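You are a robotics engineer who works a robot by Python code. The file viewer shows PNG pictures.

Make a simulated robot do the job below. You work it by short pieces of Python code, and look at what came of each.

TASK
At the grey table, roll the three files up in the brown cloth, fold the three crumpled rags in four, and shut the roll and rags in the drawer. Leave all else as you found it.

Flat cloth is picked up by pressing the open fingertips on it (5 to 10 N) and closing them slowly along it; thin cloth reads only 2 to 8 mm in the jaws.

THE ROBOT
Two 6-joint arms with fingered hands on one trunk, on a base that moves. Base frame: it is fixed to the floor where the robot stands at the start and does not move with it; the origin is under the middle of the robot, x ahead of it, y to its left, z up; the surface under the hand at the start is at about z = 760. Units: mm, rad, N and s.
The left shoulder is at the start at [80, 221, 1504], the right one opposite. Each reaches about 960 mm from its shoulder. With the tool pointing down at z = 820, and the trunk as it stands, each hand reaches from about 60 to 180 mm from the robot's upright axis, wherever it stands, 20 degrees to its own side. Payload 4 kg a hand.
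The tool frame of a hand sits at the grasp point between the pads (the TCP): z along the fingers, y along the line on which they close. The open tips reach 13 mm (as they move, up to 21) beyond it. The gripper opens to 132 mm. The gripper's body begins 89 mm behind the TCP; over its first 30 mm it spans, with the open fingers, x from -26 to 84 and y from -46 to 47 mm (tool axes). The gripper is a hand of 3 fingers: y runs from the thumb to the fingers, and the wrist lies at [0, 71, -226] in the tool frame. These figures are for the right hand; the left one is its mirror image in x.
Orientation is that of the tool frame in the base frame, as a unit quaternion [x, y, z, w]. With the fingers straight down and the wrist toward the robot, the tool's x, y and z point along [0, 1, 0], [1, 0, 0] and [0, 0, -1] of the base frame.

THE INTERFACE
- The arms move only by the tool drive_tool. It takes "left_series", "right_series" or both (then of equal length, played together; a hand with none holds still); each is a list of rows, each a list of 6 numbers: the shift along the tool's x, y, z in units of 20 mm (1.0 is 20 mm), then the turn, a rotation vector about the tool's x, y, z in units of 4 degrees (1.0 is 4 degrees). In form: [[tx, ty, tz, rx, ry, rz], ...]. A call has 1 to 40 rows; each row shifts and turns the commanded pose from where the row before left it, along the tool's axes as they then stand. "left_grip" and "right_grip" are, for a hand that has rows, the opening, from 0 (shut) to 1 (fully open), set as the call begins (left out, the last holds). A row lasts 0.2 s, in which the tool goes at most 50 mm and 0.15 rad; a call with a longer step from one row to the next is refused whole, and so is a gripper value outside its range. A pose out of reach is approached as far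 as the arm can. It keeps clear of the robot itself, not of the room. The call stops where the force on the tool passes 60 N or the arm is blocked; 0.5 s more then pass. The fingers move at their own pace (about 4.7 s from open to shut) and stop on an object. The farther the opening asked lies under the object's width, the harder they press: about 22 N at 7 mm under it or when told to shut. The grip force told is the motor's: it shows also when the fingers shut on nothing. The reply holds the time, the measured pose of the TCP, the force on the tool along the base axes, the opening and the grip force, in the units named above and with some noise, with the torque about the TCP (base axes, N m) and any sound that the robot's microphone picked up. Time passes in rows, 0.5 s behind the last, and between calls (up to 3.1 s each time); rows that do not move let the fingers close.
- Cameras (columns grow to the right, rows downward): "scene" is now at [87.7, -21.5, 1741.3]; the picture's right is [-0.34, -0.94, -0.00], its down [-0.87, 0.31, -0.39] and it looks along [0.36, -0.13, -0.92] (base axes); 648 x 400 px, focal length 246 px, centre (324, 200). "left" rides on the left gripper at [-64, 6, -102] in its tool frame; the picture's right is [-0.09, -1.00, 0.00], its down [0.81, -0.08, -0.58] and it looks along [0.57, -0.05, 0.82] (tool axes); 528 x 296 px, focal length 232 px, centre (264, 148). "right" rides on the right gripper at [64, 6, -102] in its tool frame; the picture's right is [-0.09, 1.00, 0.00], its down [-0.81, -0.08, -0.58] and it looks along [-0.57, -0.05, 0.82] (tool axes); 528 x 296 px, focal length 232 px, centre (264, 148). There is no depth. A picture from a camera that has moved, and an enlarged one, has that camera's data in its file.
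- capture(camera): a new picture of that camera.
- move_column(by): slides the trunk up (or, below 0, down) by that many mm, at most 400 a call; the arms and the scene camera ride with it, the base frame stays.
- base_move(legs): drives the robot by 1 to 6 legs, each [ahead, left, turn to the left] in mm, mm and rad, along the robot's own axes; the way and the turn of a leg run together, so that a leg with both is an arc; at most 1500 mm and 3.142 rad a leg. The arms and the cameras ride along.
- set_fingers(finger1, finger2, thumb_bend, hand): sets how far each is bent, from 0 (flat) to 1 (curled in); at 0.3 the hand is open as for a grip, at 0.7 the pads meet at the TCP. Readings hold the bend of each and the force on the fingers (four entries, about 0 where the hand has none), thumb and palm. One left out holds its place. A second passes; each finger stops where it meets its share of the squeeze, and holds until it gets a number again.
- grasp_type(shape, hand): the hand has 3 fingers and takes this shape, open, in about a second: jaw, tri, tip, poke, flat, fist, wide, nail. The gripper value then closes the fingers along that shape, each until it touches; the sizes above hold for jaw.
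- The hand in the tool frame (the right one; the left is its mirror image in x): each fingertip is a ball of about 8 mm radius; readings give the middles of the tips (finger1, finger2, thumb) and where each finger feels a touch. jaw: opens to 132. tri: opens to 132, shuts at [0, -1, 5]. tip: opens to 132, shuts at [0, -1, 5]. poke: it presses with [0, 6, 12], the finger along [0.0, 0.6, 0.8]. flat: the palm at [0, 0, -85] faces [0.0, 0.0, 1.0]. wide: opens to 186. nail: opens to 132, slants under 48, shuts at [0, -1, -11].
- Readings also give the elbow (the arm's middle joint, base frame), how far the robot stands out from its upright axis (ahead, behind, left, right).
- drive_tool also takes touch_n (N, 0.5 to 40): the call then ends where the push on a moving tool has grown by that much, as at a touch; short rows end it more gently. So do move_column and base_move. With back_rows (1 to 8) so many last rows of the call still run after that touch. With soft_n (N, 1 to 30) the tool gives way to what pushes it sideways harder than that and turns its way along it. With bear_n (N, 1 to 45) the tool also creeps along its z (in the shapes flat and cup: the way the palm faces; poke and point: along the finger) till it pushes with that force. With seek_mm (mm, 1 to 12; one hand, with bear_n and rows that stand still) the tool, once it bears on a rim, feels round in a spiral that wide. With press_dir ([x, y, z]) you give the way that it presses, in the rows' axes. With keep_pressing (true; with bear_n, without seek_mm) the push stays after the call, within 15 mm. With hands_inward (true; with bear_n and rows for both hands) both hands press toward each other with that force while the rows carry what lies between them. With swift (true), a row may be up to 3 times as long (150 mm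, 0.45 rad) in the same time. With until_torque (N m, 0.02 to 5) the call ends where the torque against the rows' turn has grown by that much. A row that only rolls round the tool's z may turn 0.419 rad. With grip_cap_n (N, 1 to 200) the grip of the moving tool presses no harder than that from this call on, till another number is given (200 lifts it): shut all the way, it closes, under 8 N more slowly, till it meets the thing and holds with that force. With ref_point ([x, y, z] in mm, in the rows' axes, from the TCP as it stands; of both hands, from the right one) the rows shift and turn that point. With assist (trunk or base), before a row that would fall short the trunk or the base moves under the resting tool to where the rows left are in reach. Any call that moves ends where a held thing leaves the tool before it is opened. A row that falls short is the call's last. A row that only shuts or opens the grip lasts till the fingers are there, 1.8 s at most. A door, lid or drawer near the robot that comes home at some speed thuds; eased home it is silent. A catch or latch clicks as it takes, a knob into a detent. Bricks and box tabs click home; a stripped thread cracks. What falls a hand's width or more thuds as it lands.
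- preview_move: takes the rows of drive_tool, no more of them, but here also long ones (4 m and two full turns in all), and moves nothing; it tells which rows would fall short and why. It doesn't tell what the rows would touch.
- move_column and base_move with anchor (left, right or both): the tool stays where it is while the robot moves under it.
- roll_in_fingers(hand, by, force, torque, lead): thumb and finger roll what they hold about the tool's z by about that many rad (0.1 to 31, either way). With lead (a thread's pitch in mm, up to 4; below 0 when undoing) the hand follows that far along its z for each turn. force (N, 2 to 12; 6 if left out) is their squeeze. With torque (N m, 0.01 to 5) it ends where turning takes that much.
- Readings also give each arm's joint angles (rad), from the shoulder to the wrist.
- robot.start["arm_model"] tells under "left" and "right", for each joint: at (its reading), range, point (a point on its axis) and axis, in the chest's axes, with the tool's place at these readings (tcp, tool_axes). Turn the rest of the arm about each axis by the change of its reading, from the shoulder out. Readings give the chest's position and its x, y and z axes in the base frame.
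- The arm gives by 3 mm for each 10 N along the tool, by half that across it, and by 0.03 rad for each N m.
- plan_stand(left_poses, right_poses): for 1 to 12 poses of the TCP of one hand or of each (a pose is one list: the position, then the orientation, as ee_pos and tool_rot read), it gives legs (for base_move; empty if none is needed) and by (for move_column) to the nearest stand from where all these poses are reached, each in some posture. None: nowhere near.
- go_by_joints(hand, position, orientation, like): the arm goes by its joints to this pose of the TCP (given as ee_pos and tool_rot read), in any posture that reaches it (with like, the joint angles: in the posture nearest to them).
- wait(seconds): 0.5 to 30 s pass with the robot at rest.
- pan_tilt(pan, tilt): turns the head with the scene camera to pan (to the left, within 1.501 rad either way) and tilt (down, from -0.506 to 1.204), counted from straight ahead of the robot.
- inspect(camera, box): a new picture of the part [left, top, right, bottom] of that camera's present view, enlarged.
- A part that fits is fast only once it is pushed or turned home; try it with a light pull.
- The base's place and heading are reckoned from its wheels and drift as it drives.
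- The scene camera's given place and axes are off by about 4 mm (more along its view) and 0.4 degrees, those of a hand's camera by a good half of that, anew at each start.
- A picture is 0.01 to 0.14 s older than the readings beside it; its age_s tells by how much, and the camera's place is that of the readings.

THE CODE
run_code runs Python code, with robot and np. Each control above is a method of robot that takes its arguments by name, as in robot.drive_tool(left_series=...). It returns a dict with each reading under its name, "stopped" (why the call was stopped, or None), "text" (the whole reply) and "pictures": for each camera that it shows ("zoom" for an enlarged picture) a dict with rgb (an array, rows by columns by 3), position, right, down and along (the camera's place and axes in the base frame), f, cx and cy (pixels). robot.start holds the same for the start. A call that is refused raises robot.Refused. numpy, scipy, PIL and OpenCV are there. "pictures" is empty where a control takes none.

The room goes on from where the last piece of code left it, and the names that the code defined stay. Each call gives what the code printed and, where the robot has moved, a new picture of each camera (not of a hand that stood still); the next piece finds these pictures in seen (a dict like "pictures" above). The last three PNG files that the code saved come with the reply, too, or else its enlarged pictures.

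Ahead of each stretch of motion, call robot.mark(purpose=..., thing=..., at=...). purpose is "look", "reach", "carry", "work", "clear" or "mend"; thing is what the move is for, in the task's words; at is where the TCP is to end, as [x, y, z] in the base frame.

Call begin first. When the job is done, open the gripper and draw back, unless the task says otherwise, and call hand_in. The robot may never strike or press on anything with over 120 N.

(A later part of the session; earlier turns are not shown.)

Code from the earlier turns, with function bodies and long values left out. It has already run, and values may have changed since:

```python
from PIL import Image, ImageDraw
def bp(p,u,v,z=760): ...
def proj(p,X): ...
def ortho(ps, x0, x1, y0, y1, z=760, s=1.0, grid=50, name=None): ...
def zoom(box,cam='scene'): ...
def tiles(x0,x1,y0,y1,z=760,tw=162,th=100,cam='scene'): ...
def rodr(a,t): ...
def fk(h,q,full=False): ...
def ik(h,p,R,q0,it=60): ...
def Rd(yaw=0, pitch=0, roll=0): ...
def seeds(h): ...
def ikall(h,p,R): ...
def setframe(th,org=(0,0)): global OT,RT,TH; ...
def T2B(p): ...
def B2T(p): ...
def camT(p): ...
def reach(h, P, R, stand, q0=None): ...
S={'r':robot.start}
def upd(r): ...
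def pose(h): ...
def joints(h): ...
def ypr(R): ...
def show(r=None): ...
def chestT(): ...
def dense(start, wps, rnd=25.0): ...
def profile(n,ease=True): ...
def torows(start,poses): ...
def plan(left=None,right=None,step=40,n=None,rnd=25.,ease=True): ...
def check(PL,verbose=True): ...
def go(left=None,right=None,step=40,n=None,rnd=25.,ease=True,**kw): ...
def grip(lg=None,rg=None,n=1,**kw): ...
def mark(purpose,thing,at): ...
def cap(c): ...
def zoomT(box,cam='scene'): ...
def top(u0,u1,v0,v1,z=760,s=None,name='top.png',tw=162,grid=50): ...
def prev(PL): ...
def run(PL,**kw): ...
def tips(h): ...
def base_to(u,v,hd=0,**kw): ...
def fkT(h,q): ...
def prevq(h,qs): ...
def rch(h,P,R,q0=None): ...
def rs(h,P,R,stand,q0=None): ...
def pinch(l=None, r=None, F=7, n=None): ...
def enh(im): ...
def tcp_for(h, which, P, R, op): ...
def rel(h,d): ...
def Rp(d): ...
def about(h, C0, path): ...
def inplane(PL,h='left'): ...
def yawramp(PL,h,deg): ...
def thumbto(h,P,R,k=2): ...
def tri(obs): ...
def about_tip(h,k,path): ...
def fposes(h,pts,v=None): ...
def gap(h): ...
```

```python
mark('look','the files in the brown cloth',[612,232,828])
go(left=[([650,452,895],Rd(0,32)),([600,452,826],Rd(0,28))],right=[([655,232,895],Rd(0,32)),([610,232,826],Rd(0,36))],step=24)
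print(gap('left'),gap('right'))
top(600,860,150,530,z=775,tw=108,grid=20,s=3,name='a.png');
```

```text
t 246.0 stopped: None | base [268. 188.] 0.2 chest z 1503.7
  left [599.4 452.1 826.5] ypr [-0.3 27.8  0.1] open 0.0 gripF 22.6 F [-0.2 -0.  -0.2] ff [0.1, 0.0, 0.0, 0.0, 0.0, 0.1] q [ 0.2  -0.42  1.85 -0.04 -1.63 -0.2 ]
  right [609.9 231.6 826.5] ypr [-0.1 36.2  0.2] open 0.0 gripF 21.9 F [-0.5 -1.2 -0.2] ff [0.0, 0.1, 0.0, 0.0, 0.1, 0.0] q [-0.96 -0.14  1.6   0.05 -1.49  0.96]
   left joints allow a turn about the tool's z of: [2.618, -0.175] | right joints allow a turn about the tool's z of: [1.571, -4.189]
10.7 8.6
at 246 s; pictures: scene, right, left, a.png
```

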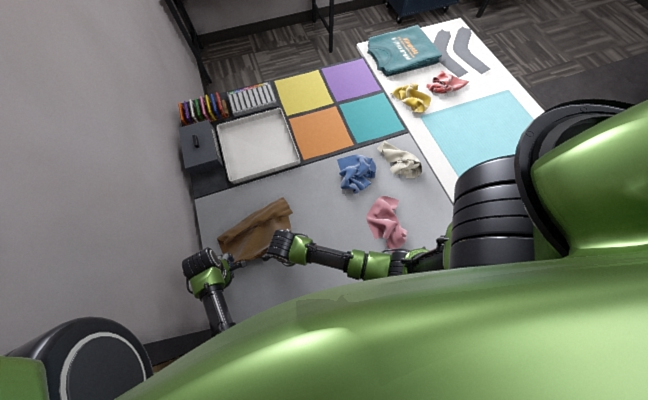

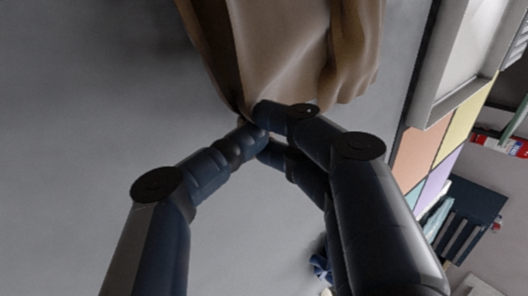

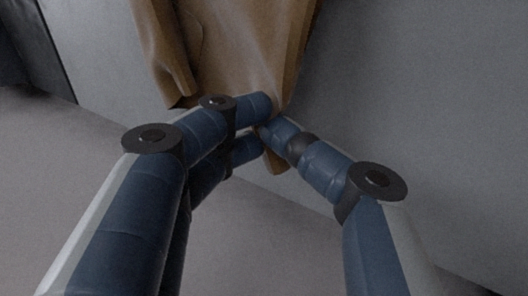

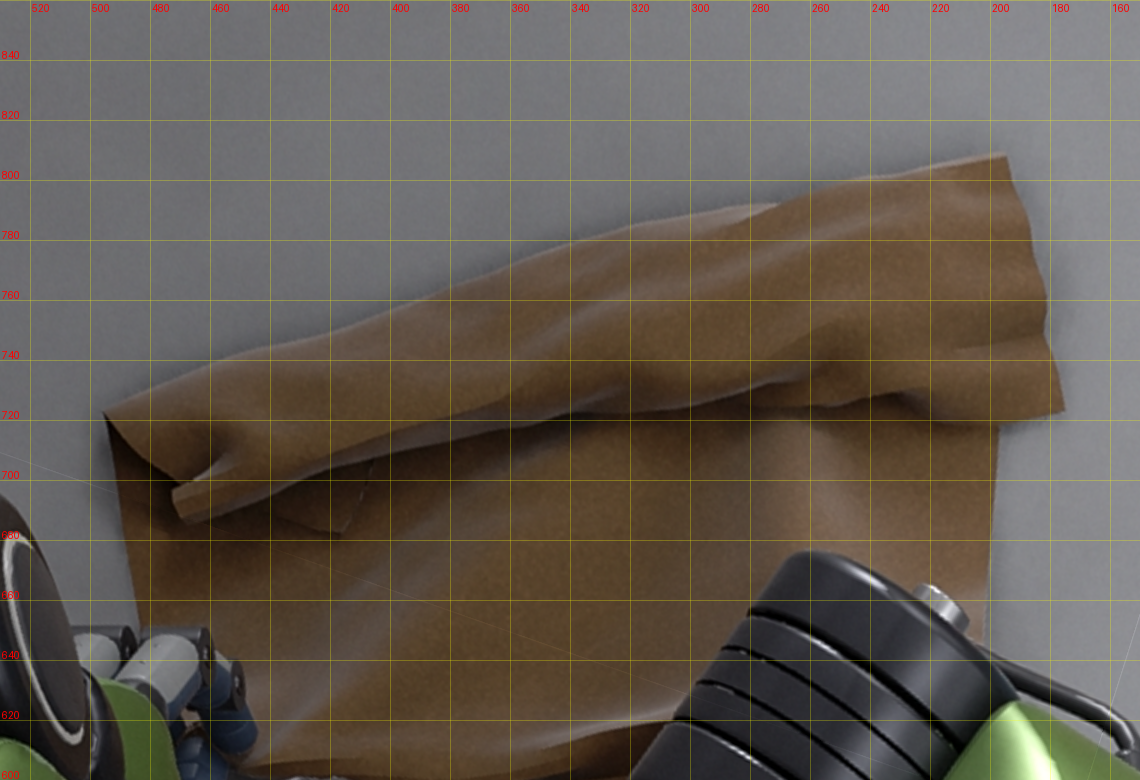

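```python
mark('work','the brown cloth, round the files',[836,232,786])
L=[([650,452,868],Rd(0,28)),([720,452,884],Rd(0,27)),([800,450,866],Rd(0,26))]
Rr=[([660,232,878],Rd(0,32)),([735,230,903],Rd(0,30)),([802,228,874],Rd(0,28))]
go(left=L,right=Rr,step=22,rnd=25)
print(gap('left'),gap('right'))
r=upd(robot.move_column(by=-45));show()
top(640,900,150,530,z=775,tw=108,grid=20,s=3,name='a.png');
```

```text
t 248.9 stopped: None | base [268. 188.] 0.2 chest z 1503.7
  left [799.4 450.4 866.2] ypr [ 0.3 26.2 -0. ] open 0.0 gripF 22.3 F [-0.1 -0.4 -0.5] ff [0.1, 0.0, 0.0, 0.0, 0.0, 0.0] q [ 0.09  0.1   1.49 -0.02 -1.82 -0.09]
  right [802.3 228.7 873.6] ypr [ 0.3 28.2 -0.2] open 0.0 gripF 22.6 F [-0.5 -0.8 -0.6] ff [0.0, 0.0, 0.1, 0.1, 0.0, 0.1] q [-0.56  0.29  1.25  0.11 -1.72  0.57]
   left joints allow a turn about the tool's z of: [2.793, -2.967] | right joints allow a turn about the tool's z of: [2.269, -3.665]
10.7 8.6
t 250.1 stopped: None | base [268. 188.] 0.2 chest z 1459.0
  left [800.1 450.7 822. ] ypr [ 0.3 26.3 -0. ] open 0.0 gripF 22.1 F [ 0.1  0.1 -0.4] ff [0.1, 0.0, 0.1, 0.1, 0.1, 0.0] q [ 0.09  0.1   1.49 -0.02 -1.82 -0.09]
  right [802.3 228.5 829.1] ypr [ 0.3 28.2 -0.2] open 0.0 gripF 21.7 F [-1.1 -0.6 -0.3] ff [0.0, 0.0, 0.0, 0.0, 0.1, 0.0] q [-0.56  0.29  1.26  0.11 -1.72  0.57]
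at 250 s; pictures: scene, right, left, a.png
```

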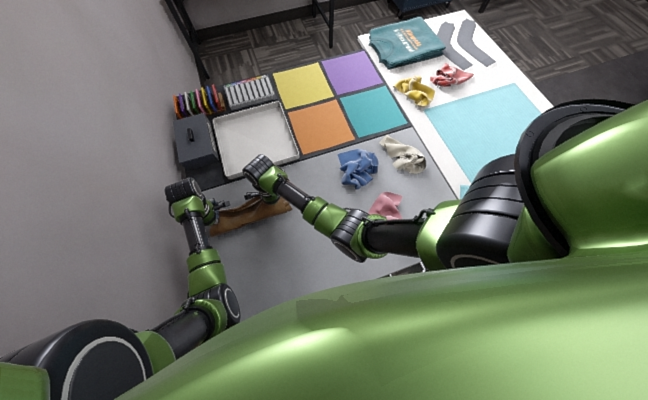

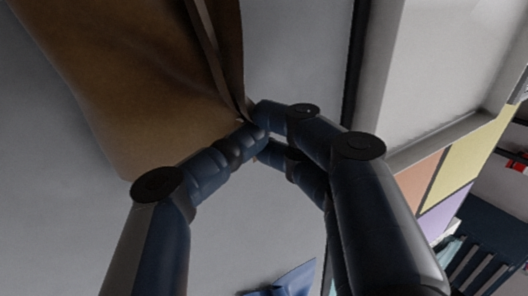

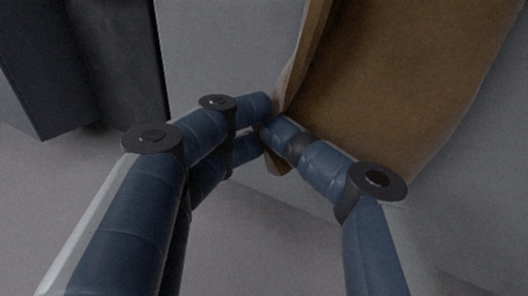

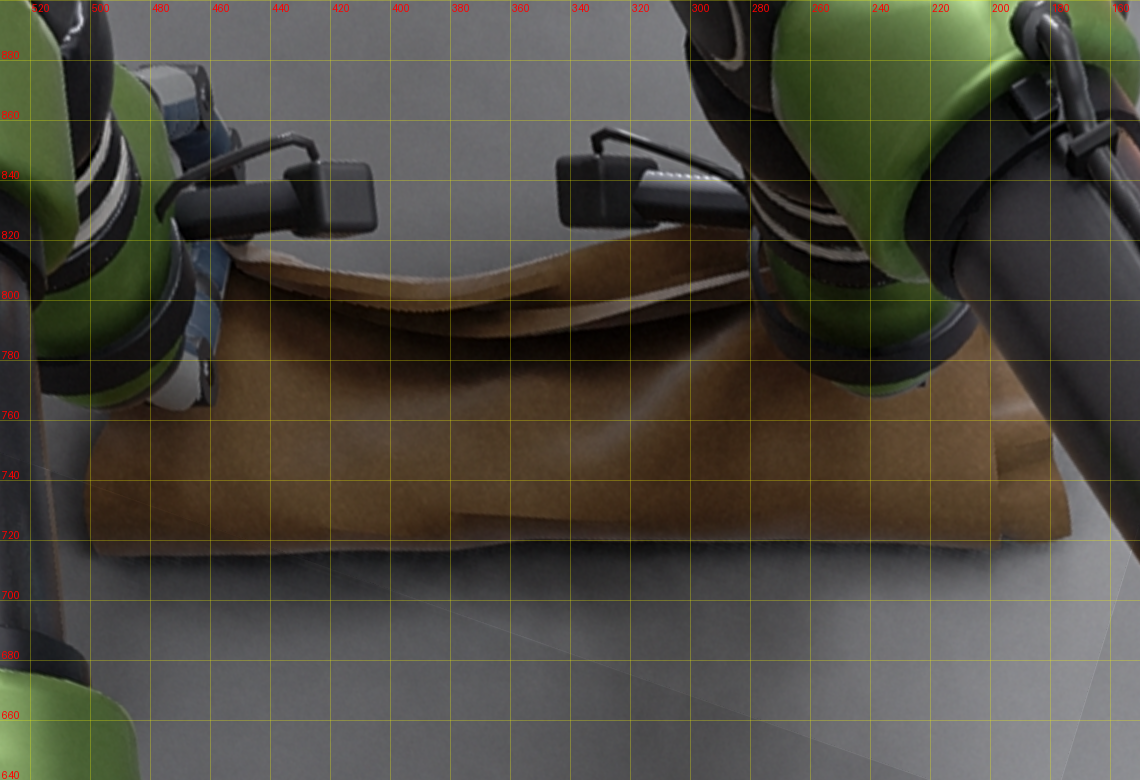

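```python
go(left=[([830,450,812],Rd(0,26)),([846,450,790],Rd(0,26))],right=[([832,228,816],Rd(0,28)),([846,228,790],Rd(0,28))],step=14,rnd=10)
print(gap('left'),gap('right'))
top(660,920,150,530,z=775,tw=108,grid=20,s=3,name='a.png');
```

```text
t 252.8 stopped: None | base [268. 188.] 0.2 chest z 1459.1
  left [845.8 450.2 789.3] ypr [-0.3 25.8  0.2] open 0.0 gripF 22.5 F [-0.2 -0.  -0.3] ff [0.0, 0.0, 0.0, 0.1, 0.1, 0.1] q [ 0.08  0.25  1.2  -0.03 -1.69 -0.09]
  right [845.5 228.2 789.1] ypr [-0.4 27.5 -0.1] open 0.0 gripF 22.1 F [-0.4 -0.2 -0.1] ff [0.0, 0.0, 0.1, 0.1, 0.0, 0.1] q [-0.52  0.45  0.89  0.11 -1.53  0.51]
   left joints allow a turn about the tool's z of: [2.793, -2.967] | right joints allow a turn about the tool's z of: [2.094, -3.491]
10.7 8.6
at 253 s; pictures: scene, right, left, a.png
```

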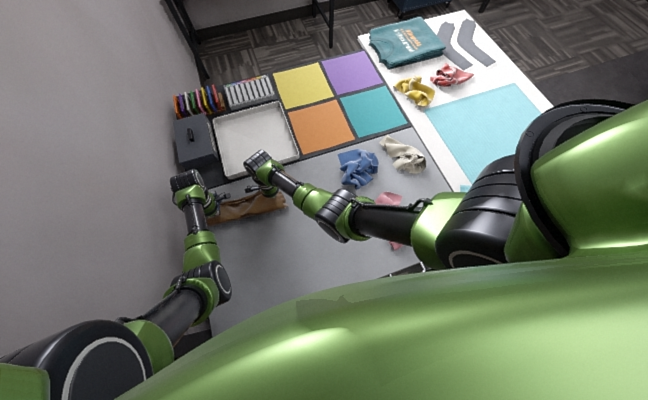

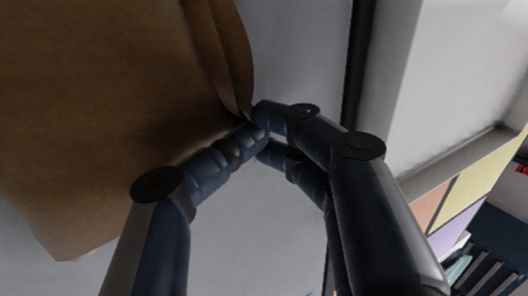

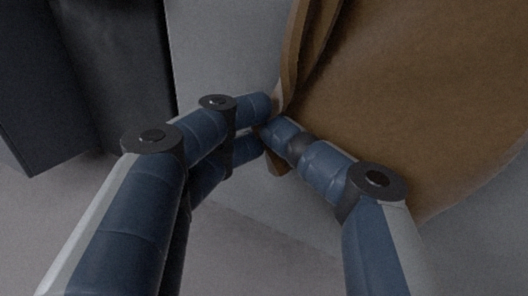

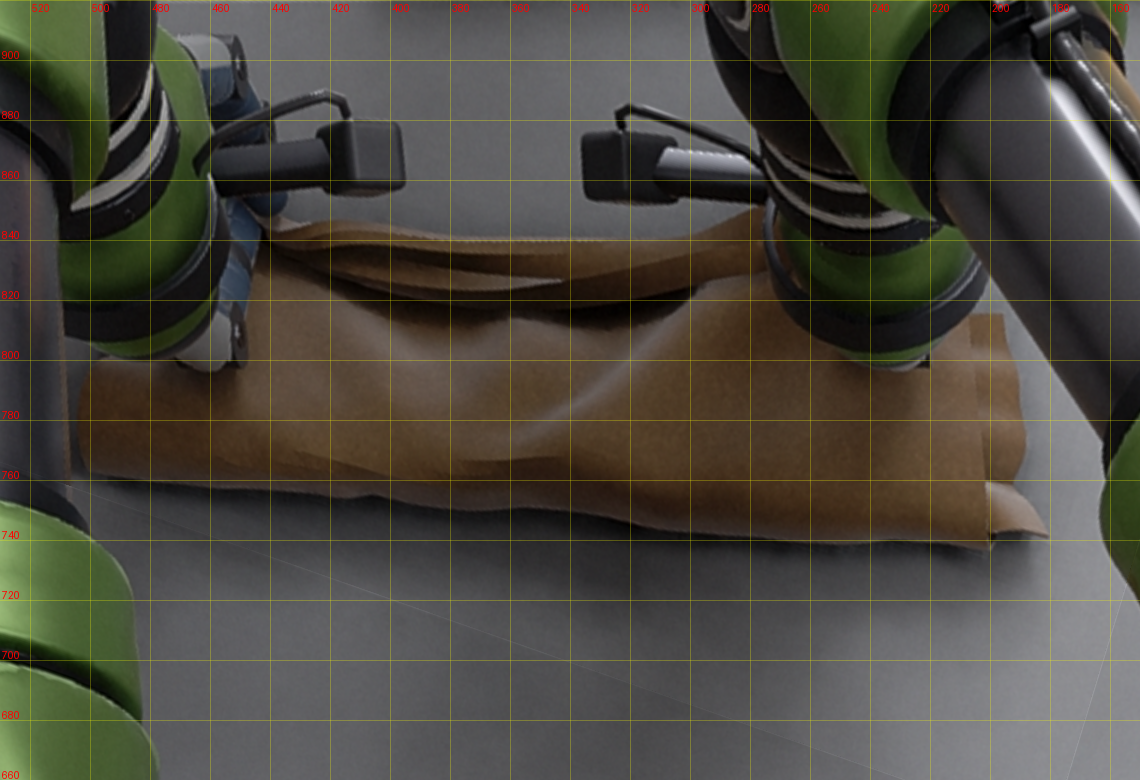

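```python
go(left=[([846,450,784],Rd(0,24))],right=[([871,228,785],Rd(0,29))],step=10)
top(660,920,150,530,z=775,tw=108,grid=20,s=3,name='a.png');
```

```text
t 254.5 stopped: None | base [268. 188.] 0.2 chest z 1459.1
  left [846.  449.7 783.8] ypr [ 0.4 24.1 -0.1] open 0.0 gripF 21.8 F [ 0.2 -0.5  0. ] ff [0.0, 0.0, 0.0, 0.1, 0.1, 0.0] q [ 0.08  0.27  1.15 -0.02 -1.7  -0.08]
  right [871.3 228.  785.8] ypr [ 0.2 29.3  0.3] open 0.0 gripF 22.0 F [-1.5 -0.2  0.1] ff [0.0, 0.0, 0.1, 0.0, 0.0, 0.1] q [-0.5   0.52  0.75  0.09 -1.44  0.48]
   left joints allow a turn about the tool's z of: [2.793, -2.967] | right joints allow a turn about the tool's z of: [2.269, -3.665]
at 255 s; pictures: scene, right, left, a.png
```

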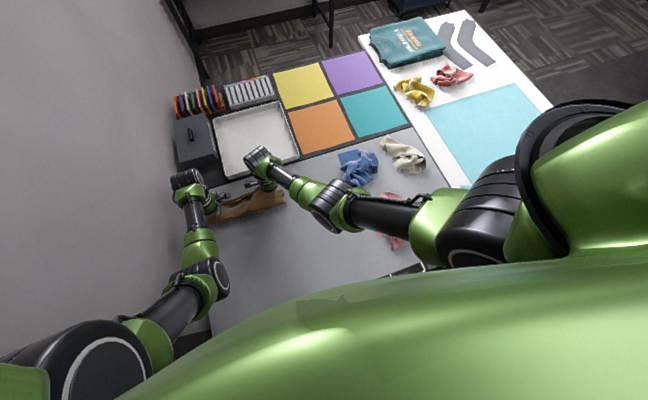

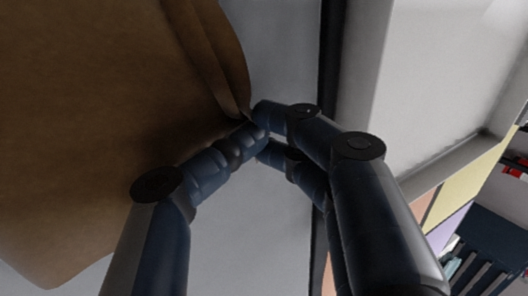

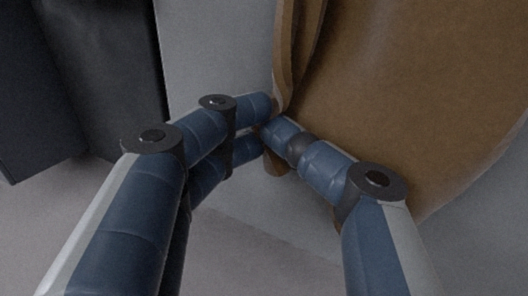

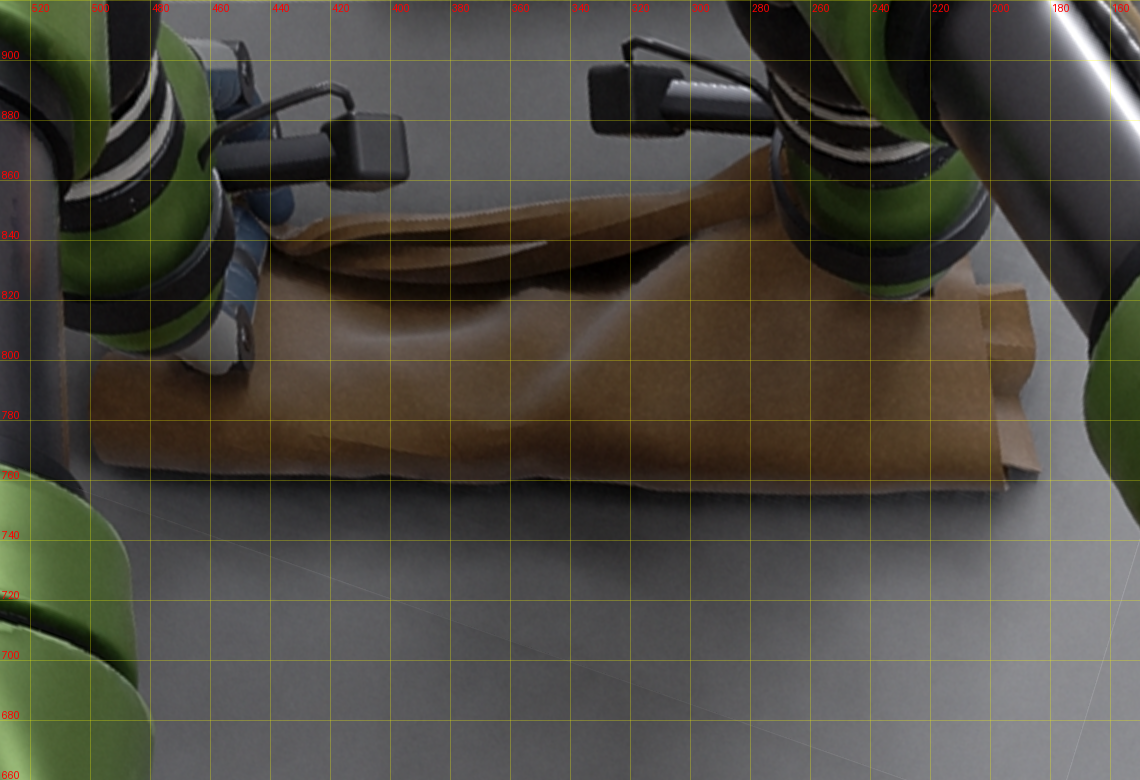

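```python
mark('clear','the end of the brown cloth',[912,228,800])
go(left=[([852,450,783],Rd(0,24)),([896,450,785],Rd(0,28)),([892,448,822],Rd(0,28))],right=[([876,228,785],Rd(0,30)),([914,228,787],Rd(0,38)),([906,230,824],Rd(0,36))],lg=20,rg=20,step=15,rnd=8)
mark('reach','the roll',[790,250,830])
go(left=[([830,436,842],Rd(0,22)),([783,432,836],Rd(0,16))],right=[([840,244,842],Rd(0,24)),([790,248,836],Rd(0,14))],lg=72,rg=86,step=28)
ortho([cap('scene'),cap('left'),cap('right')],700,930,160,520,z=775,s=3.2,grid=20,name='a.png');
```

```text
t 256.8 stopped: None | base [268. 188.] 0.2 chest z 1459.1
  left [891.8 447.5 821.5] ypr [-0.  27.8 -0.2] open 20.8 gripF 0.0 F [ 0.5 -0.1 -0.6] ff [0.1, 0.1, 0.1, 0.1, 0.0, 0.1] q [ 0.07  0.34  1.15 -0.01 -1.7  -0.08]
  right [906.2 229.8 823.1] ypr [-0.1 35.9  0.1] open 21.6 gripF 0.1 F [-0.5 -0.9 -0.8] ff [0.0, 0.0, 0.0, 0.1, 0.0, 0.0] q [-0.49  0.52  0.87  0.04 -1.44  0.49]
   left joints allow a turn about the tool's z of: [2.793, -2.967] | right joints allow a turn about the tool's z of: [2.094, -3.665]
Traceback (most recent call last):
  File "code88", line 5, in <module>
    go(left=[([830,436,842],Rd(0,22)),([783,432,836],Rd(0,16))],right=[([840,244,842],Rd(0,24)),([790,248,836],Rd(0,14))],lg=72,rg=86,step=28)
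    ~~^^^^^^^^^^^^^^^^^^^^^^^^^^^^^^^^^^^^^^^^^^^^^^^^^^^^^^^^^^^^^^^^^^^^^^^^^^^^^^^^^^^^^^^^^^^^^^^^^^^^^^^^^^^^^^^^^^^^^^^^^^^^^^^^^^^^^^^^
  File "code8", line 79, in go
    return run(plan(left,right,step,n,rnd,ease),**kw)
  File "code11", line 9, in run
    if b: raise RuntimeError(str(b))
          ^^^^^^^^^^^^^^^^^^^^^^^^^^
RuntimeError: ['left hand would fall short: row 7 (row 7: joint 5 at its end (1 is at the shoulder); short by 9.0 mm and 0.017 rad; the last pose is in reach with the trunk moved by 50.0 mm; with assist the robot looks for a place from which the rows are in reach)']
at 257 s; pictures: scene, right, left
```

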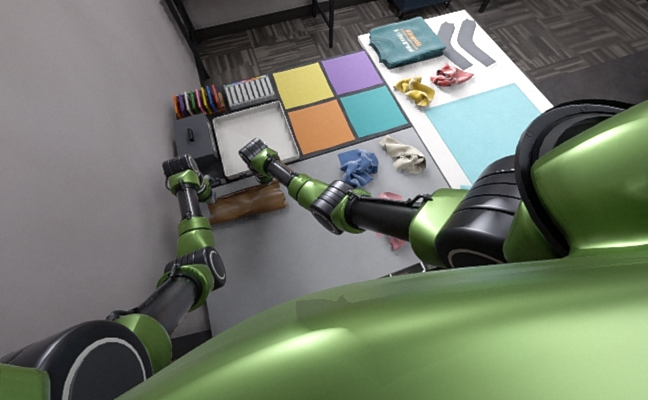

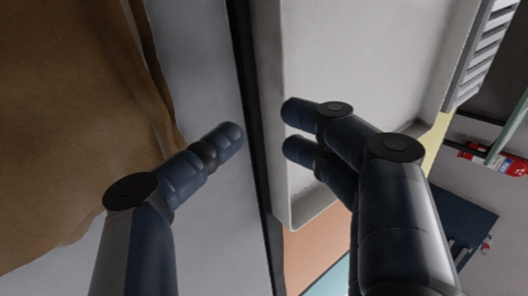

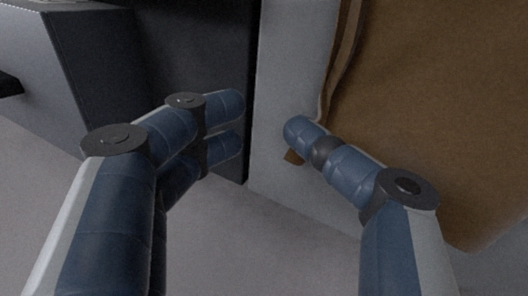

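```python
top(700,940,150,530,z=772,tw=108,grid=20,s=3,name='a.png')
for cz in(1459,1470,1485):
  for U in(268,300,330,350):
    print(cz,U,[min([p for p in range(-10,30) if rs(h,P,Rd(0,p),(U,190,cz))]+[99]) for h,P in(('left',[783,432,775]),('left',[783,432,830]),('right',[790,250,775]),('right',[790,250,830]))])
```

```text
1459 268 [-9, 17, 7, -3]
1459 300 [5, 18, 0, -9]
1459 330 [8, 19, -5, 4]
1459 350 [9, 19, -9, 6]
1470 268 [-8, 15, 9, -1]
1470 300 [0, 16, 3, -7]
1470 330 [5, 17, -3, -10]
1470 350 [6, 17, -7, 2]
1485 268 [-5, 11, 12, 2]
1485 300 [-10, 13, 6, -5]
1485 330 [-1, 14, 0, -10]
1485 350 [1, 15, -4, -10]
at 257 s; pictures: a.png
```

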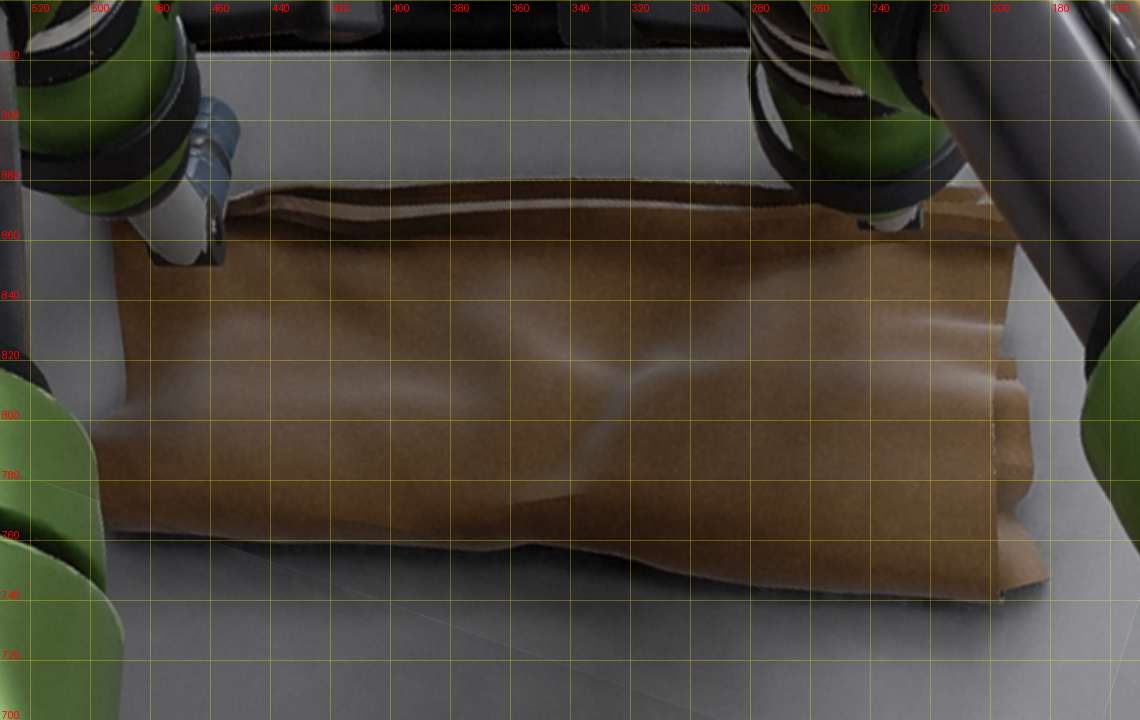

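```python
for U in(280,285,290,295):
    print(U,[min([p for p in range(0,30) if rs(h,P,Rd(0,p,r),(U,190,1459))]+[99]) for h,P,r in(('left',[783,432,775],0),('right',[782,250,775],0),('right',[782,250,775],4))])
mark('reach','the roll',[782,250,776])
go(left=[([830,436,842],Rd(0,24)),([764,432,834],Rd(0,20))],right=[([840,244,842],Rd(0,24)),([763,248,834],Rd(0,12))],lg=66,rg=92,step=28)
r=upd(robot.base_move(legs=[[20,0,0]]));show()
ortho([cap('scene'),cap('left'),cap('right')],700,930,160,520,z=775,s=3.2,grid=20,name='a.png');
```

```text
280 [1, 3, 1]
285 [3, 2, 0]
290 [4, 1, 0]
295 [4, 0, 0]
t 258.7 stopped: None | base [268. 188.] 0.2 chest z 1459.1
  left [764.2 432.5 834.1] ypr [-0.2 20.   0. ] open 65.5 gripF 0.0 F [0.5 0.1 0.2] ff [0.0, 0.0, 0.0, 0.0, 0.0, 0.0] q [ 0.05  0.06  1.57 -0.02 -1.98 -0.06]
  right [762.2 248.1 834.1] ypr [ 0.1 12.  -0.2] open 91.6 gripF 0.1 F [-0.5 -0.3 -1.2] ff [0.0, 0.0, 0.0, 0.1, 0.0, 0.0] q [-0.57  0.39  1.13  0.27 -1.93  0.62]
   left joints allow a turn about the tool's z of: [2.793, -2.967] | right joints allow a turn about the tool's z of: [2.269, -3.665]
t 260.1 stopped: None | base [289. 188.] 0.5 chest z 1459.0
  left [786.3 432.8 833.1] ypr [-0.1 19.9  0. ] open 65.5 gripF 0.1 F [-0.3 -0.1  0.2] ff [0.1, 0.0, 0.0, 0.0, 0.0, 0.1] q [ 0.05  0.06  1.57 -0.02 -1.98 -0.06]
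  right [784.9 248.2 833.5] ypr [ 0.  11.8 -0.3] open 91.6 gripF 0.0 F [-0.5  0.  -0.1] ff [0.0, 0.0, 0.0, 0.0, 0.0, 0.0] q [-0.57  0.39  1.13  0.27 -1.93  0.62]
at 260 s; pictures: scene, right, left, a.png
```

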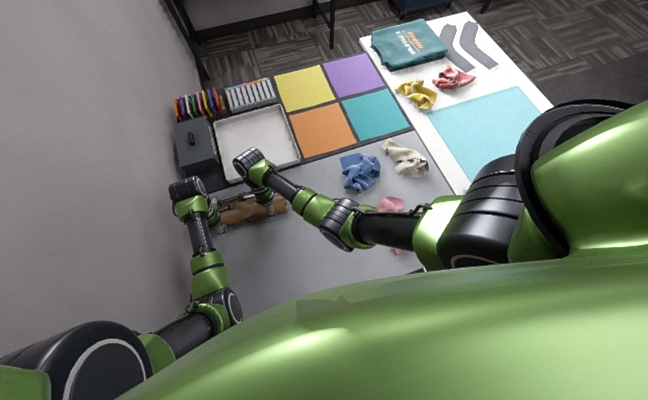

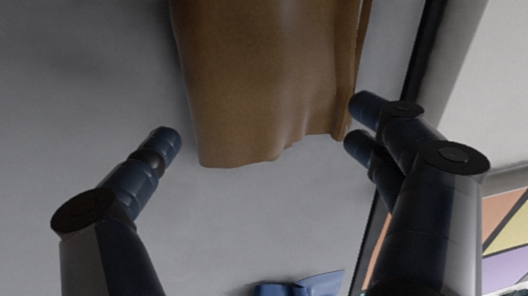

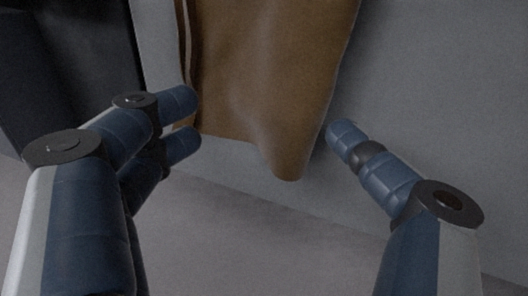

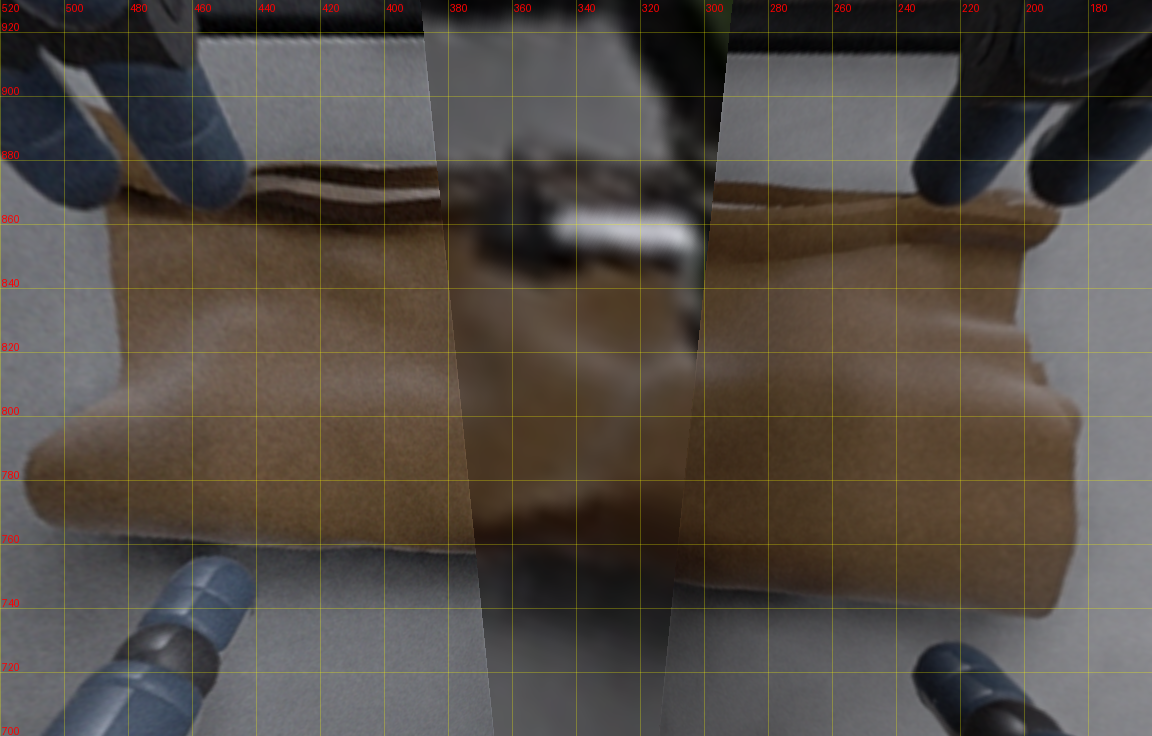

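```python
go(left=[([787,432,806],Rd(0,13)),([788,432,777],Rd(0,4))],right=[([785,250,806],Rd(0,6,2)),([784,250,775.6],Rd(0,0.5,2))],step=14,rnd=8)
mark('work','the roll',[784,250,776])
grip(lg=0,rg=0,n=12,grip_cap_n=9)
print(tips('left').round(1),tips('right').round(1),S['r']['left_bend'],S['r']['right_bend'])
```

```text
left 9 rows; bad [5, 6] max dq 0.07 q end [ 0.04  0.3   1.08 -0.03 -2.   -0.05] max link v 433
t 262.4 stopped: None | base [288. 188.] 0.5 chest z 1459.1
  left [786.6 431.8 777.7] ypr [-0.1  4.  -0.1] open 65.5 gripF 0.0 F [-1.   0.4  1.3] ff [0.0, 0.0, 0.0, 0.0, 0.0, 0.0] q [ 0.04  0.29  1.09 -0.03 -2.01 -0.05]
  right [783.4 250.6 775.7] ypr [-0.   0.6  2.1] open 91.6 gripF 0.1 F [-0.6 -0.3 -1.1] ff [0.0, 0.1, 0.0, 0.0, 0.0, 0.1] q [-0.51  0.68  0.44  0.35 -1.71  0.44]
   left joints allow a turn about the tool's z of: [2.967, -3.142] | right joints allow a turn about the tool's z of: [2.443, -0.175]
t 266.1 stopped: None | base [288. 188.] 0.5 chest z 1459.1
  left [786.6 431.9 779.2] ypr [-0.3  4.1  0. ] open 27.5 gripF 9.0 F [-0.6  1.4  4.2] ff [0.0, 0.1, 0.1, 0.1, 0.1, 0.1] q [ 0.04  0.29  1.1  -0.03 -2.01 -0.06]
  right [783.8 250.7 776.5] ypr [-0.1  0.6  2.1] open 43.9 gripF 1.4 F [1.2 0.5 1.6] ff [0.0, 0.0, 0.0, 0.1, 0.0, 0.0] q [-0.51  0.67  0.44  0.35 -1.71  0.45]
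   left joints allow a turn about the tool's z of: [2.967, -3.142] | right joints allow a turn about the tool's z of: [2.443, -0.175]
[[804.4 419.8 775.4]
 [806.2 444.3 775. ]
 [761.8 431.7 772.9]] [[806.1 262.4 771.2]
 [804.3 238.2 770.4]
 [741.5 251.3 772.7]] [0.65, 0.63, 0.6] [0.61, 0.62, 0.5]
at 266 s; pictures: scene, right, left
```

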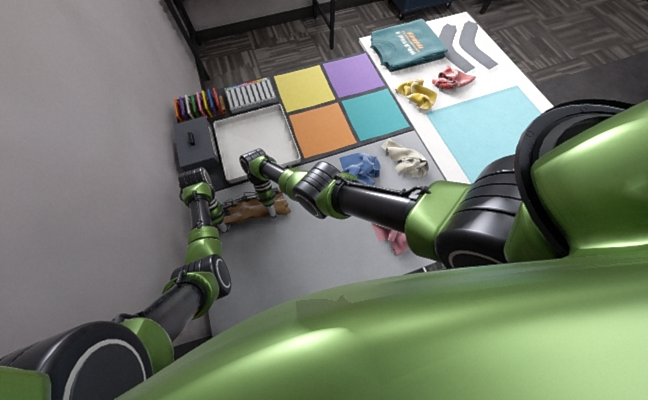

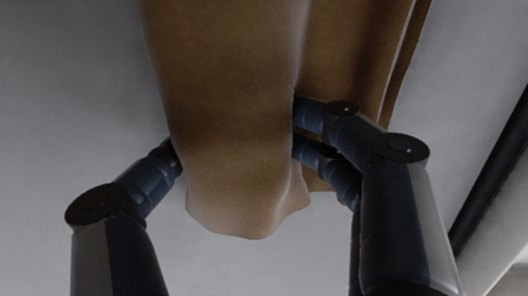

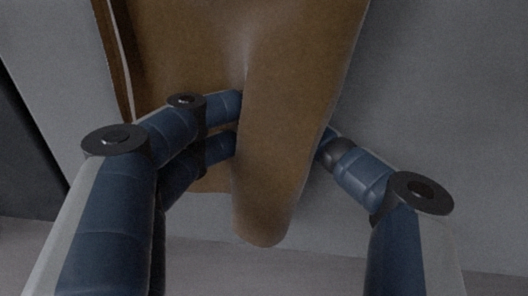

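```python
r=grip(lg=0,rg=0,n=3)
print(tips('left').round(1),tips('right').round(1))
assert r['right_grip_force']>7
pl_=[(-6,10,10),(-40,62,26),(-28,48,26),(12,8,22),(26,0,20)]
pr_=[(-6,10,10),(-36,54,28),(-24,42,28),(16,8,24),(30,0,22)]
PL=plan(left=about_tip('left','t',pl_),right=about_tip('right','t',pr_),step=16,rnd=8)
print(check(PL),prev(PL))
```

```text
t 267.8 stopped: None | base [288. 188.] 0.5 chest z 1459.1
  left [786.6 431.9 779. ] ypr [-0.3  4.  -0.1] open 27.5 gripF 8.8 F [-1.2  0.4  3.9] ff [0.1, 0.0, 0.1, 0.1, 0.0, 0.0] q [ 0.04  0.29  1.1  -0.03 -2.01 -0.06]
  right [782.8 250.5 776.5] ypr [-0.1  0.6  2.2] open 41.4 gripF 8.9 F [ 0.6  0.9 -0.9] ff [0.1, 0.0, 0.1, 0.1, 0.0, 0.0] q [-0.51  0.66  0.46  0.35 -1.72  0.45]
   left joints allow a turn about the tool's z of: [2.967, -3.142] | right joints allow a turn about the tool's z of: [2.443, -0.349]
[[804.4 419.8 775.1]
 [807.1 444.4 775.1]
 [761.8 431.7 772.8]] [[803.1 262.6 771.9]
 [801.3 238.8 771.5]
 [744.3 250.6 771.9]]
left 18 rows; bad [] max dq 0.09 q end [ 0.05  0.1   1.38 -0.02 -1.76 -0.06] max link v 432
right 18 rows; bad [] max dq 0.15 q end [-0.57  0.36  1.04  0.19 -1.64  0.55] max link v 244
True []
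at 268 s; pictures: scene
```

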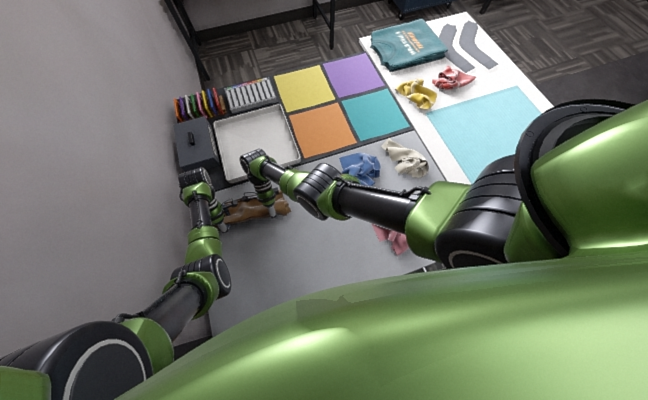

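```python
mark('work','the roll',PL['right'][-1][0])
run(PL)
print(tips('left').round(1),tips('right').round(1))
top(700,940,150,530,z=778,tw=108,grid=20,s=3,name='a.png');
```

```text
t 270.3 stopped: stopped in row 10 (right hand): the held thing left the tool; the commanded pose is now the measured one | base [288. 188.] 0.5 chest z 1459.1
  left [748.3 431.7 839.2] ypr [-0.2 27.1  0.2] open 25.6 gripF 8.8 F [ 0.  -0.1 -2.7] ff [0.1, 0.0, 0.0, 0.0, 0.1, 0.0] q [ 0.06 -0.11  1.76 -0.02 -1.88 -0.07]
  right [747.2 249.2 835.9] ypr [-0.1 24.2  1.9] open 11.5 gripF 0.0 F [-1.1 -0.4 -1.5] ff [0.0, 0.0, 0.0, 0.0, 0.1, 0.0] q [-0.66  0.17  1.44  0.19 -1.81  0.68]
   left joints allow a turn about the tool's z of: [2.793, -2.967] | right joints allow a turn about the tool's z of: [2.269, -3.84] | stopped in row 10 (right hand): the held thing left the tool; the commanded pose is now the measured one
[[764.2 419.5 842.6]
 [765.4 443.7 842.6]
 [727.9 431.7 825.5]] [[754.2 261.9 834.4]
 [754.  237.6 833.1]
 [727.8 249.4 823.1]]
at 270 s; pictures: scene, right, left, a.png
```

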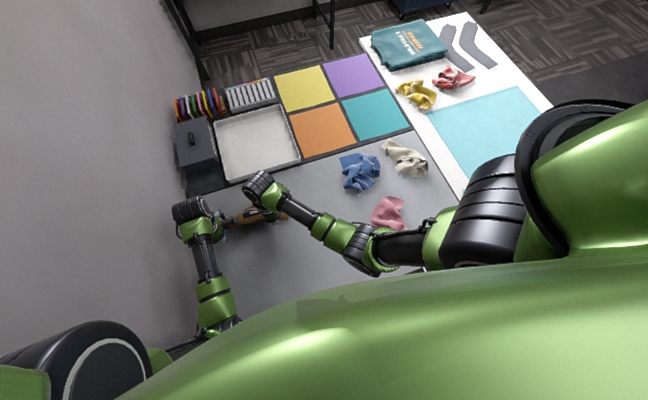

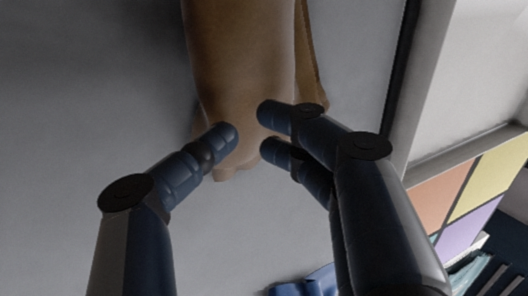

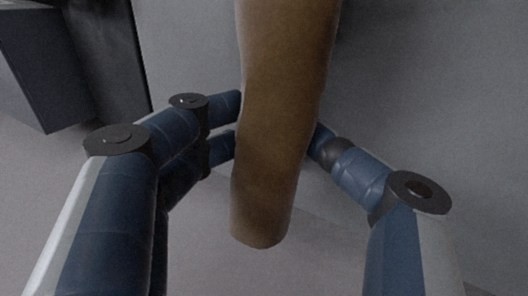

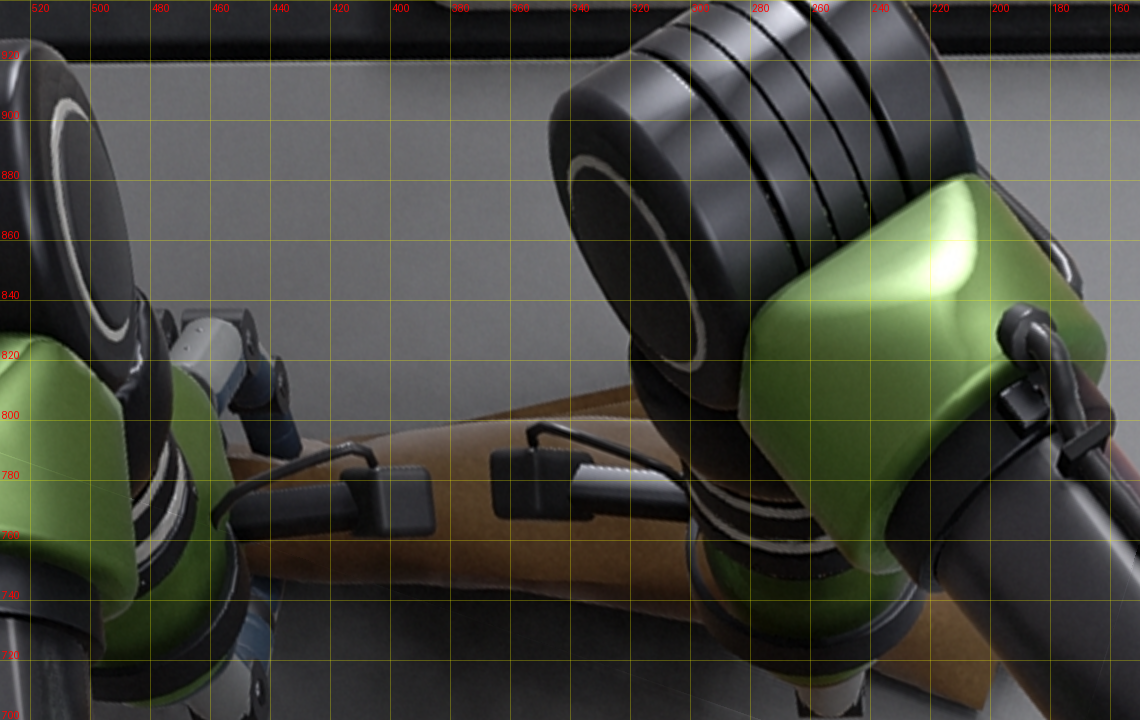

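```python
pr=cap('right')
ortho(pr,680,880,150,330,z=775,s=4,grid=20,name='a.png')
Image.fromarray(enh(zoom([150,0,380,210],'right')['rgb'])).resize((1056,592)).save('b.png')
```

```text
at 271 s; pictures: a.png, b.png
```

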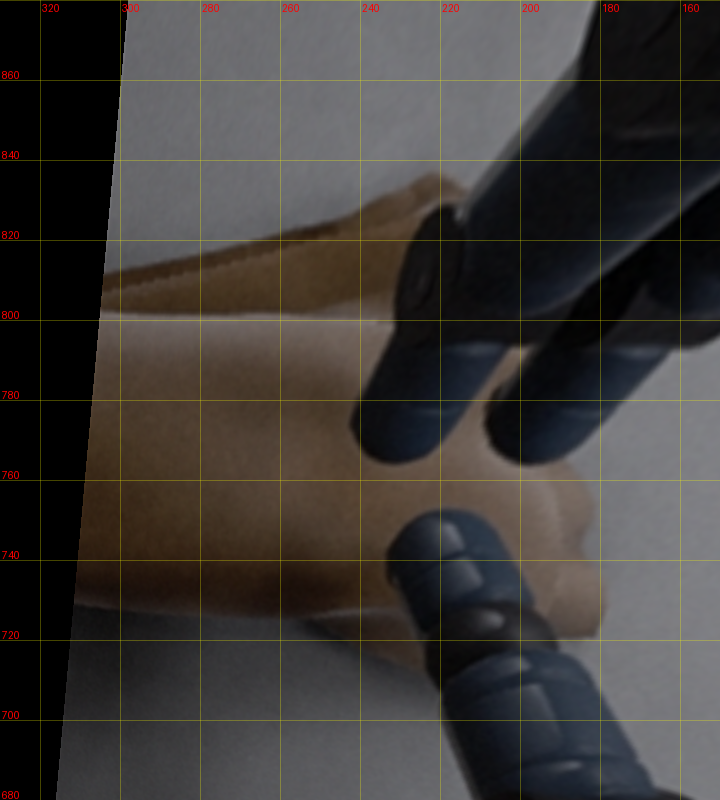

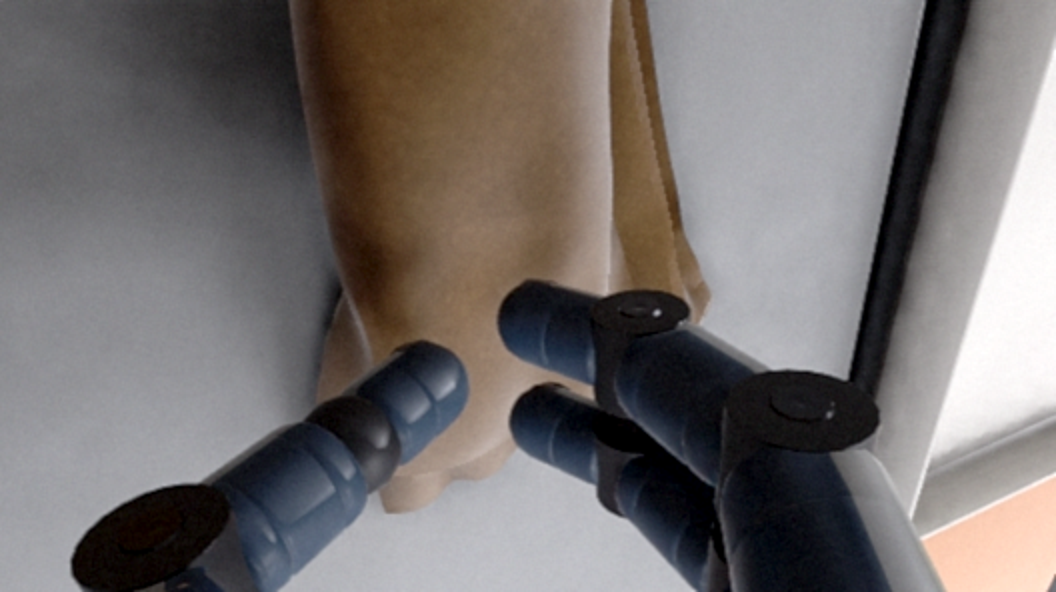

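```python
mark('mend','the roll',[764,274,778])
Rg=Rd(0,0,14)
go(right=[([756,268,838],Rd(0,12,10))],rg=96,n=6)
go(right=[([764,274,806],Rd(0,4,14)),([764,274,778],Rg)],step=14,rnd=8)
grip(rg=0,n=14,grip_cap_n=10)
print(tips('left').round(1),tips('right').round(1),S['r']['right_bend'])
```

```text
t 272.5 stopped: None | base [288. 188.] 0.5 chest z 1459.1
  left [748.3 431.7 839.3] ypr [-0.4 27.2  0.2] open 25.6 gripF 9.0 F [-0.1 -0.6 -1.9] ff [0.1, 0.0, 0.1, 0.0, 0.1, 0.1] q [ 0.06 -0.11  1.77 -0.02 -1.88 -0.07]
  right [756.1 267.8 838.2] ypr [-0.  12.1 10. ] open 97.2 gripF 0.0 F [-0.7  0.2 -0.8] ff [0.0, 0.0, 0.1, 0.0, 0.1, 0.0] q [-0.56  0.28  1.28  0.4  -1.9   0.56]
   right joints allow a turn about the tool's z of: [2.443, -3.665]
t 275.4 stopped: None | base [288. 188.] 0.5 chest z 1459.1
  left [748.3 431.8 839.2] ypr [-0.4 27.2  0.2] open 25.6 gripF 9.6 F [ 0.1 -0.4 -2.2] ff [0.0, 0.1, 0.0, 0.0, 0.0, 0.1] q [ 0.06 -0.11  1.77 -0.02 -1.88 -0.07]
  right [764.8 274.5 777.5] ypr [-0.1  0.1 13.9] open 96.4 gripF 0.0 F [-1.6  0.1  0. ] ff [0.0, 0.0, 0.0, 0.1, 0.0, 0.0] q [-0.49  0.53  0.68  0.5  -1.75  0.36]
   right joints allow a turn about the tool's z of: [2.443, -3.491]
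t 279.9 stopped: None | base [288. 188.] 0.5 chest z 1459.0
  left [748.4 431.7 839.5] ypr [-0.2 27.3  0.1] open 25.6 gripF 9.6 F [ 0.4 -0.7 -0.9] ff [0.1, 0.0, 0.0, 0.0, 0.0, 0.0] q [ 0.06 -0.11  1.77 -0.02 -1.88 -0.07]
  right [764.9 274.7 776.7] ypr [-0.1  0.1 13.9] open 21.0 gripF 10.1 F [-0.7  0.3  0.2] ff [0.0, 0.1, 0.0, 0.0, 0.0, 0.1] q [-0.49  0.53  0.68  0.5  -1.75  0.36]
   right joints allow a turn about the tool's z of: [2.443, -3.491]
[[764.3 419.6 842.9]
 [764.9 443.5 842.4]
 [729.4 431.8 826. ]] [[783.2 287.2 775.9]
 [786.9 263.8 769.9]
 [755.8 275.  775.9]] [0.64, 0.62, 0.67]
at 280 s; pictures: scene, right
```

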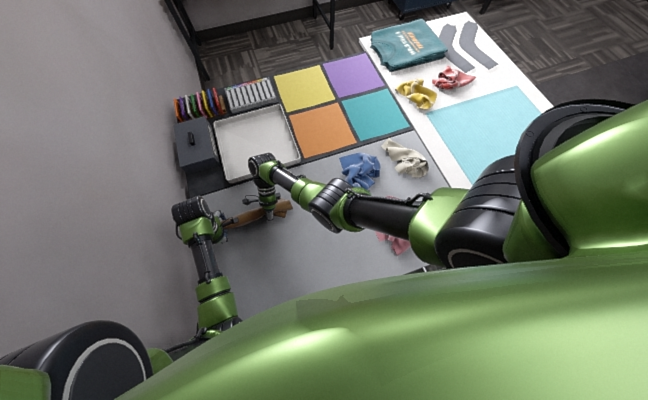

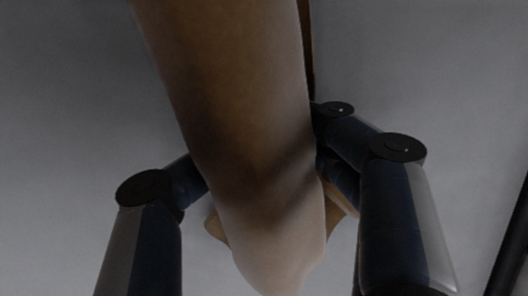

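```python
pl_=[(4,-4,0),(20,-20,0),(54,-46,-4),(66,-53,-6)]
pr_=[(-8,30,14),(0,24,18),(24,4,18),(32,-2,17)]
PL=plan(left=about_tip('left','t',pl_),right=about_tip('right','t',pr_),step=12,rnd=8)
print(check(PL),prev(PL),PL['right'][-1][0])
mark('work','the roll',PL['right'][-1][0])
run(PL)
print(tips('left').round(1),tips('right').round(1))
top(700,940,150,530,z=778,tw=108,grid=20,s=3,name='a.png');
```

```text
left 14 rows; bad [] max dq 0.05 q end [ 0.04  0.16  1.31 -0.02 -1.79 -0.05] max link v 432
right 14 rows; bad [] max dq 0.09 q end [-0.52  0.38  0.95  0.37 -1.6   0.37] max link v 233
True [] [796.28214553 274.70251382 777.32641779]
t 284.1 stopped: None | base [288. 188.] 0.5 chest z 1459.1
  left [815.6 431.9 784.3] ypr [-0.5 21.4  0.1] open 25.8 gripF 8.8 F [-0.9  2.7 -0.7] ff [0.0, 0.0, 0.0, 0.0, 0.1, 0.0] q [ 0.04  0.15  1.32 -0.02 -1.79 -0.06]
  right [795.8 273.8 777.7] ypr [ 0.1 16.9 14.1] open 10.7 gripF 10.1 F [-0.9 -3.2 -2.2] ff [0.0, 0.1, 0.1, 0.1, 0.0, 0.1] q [-0.52  0.37  0.97  0.37 -1.61  0.37]
   left joints allow a turn about the tool's z of: [2.793, -2.967] | right joints allow a turn about the tool's z of: [2.269, -3.491]
[[830.9 418.9 786.3]
 [832.8 444.3 785.8]
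 [794.9 432.2 771.5]] [[810.7 287.3 780.1]
 [810.1 262.3 775.7]
 [792.2 274.2 775.6]]
at 284 s; pictures: scene, right, left, a.png
```

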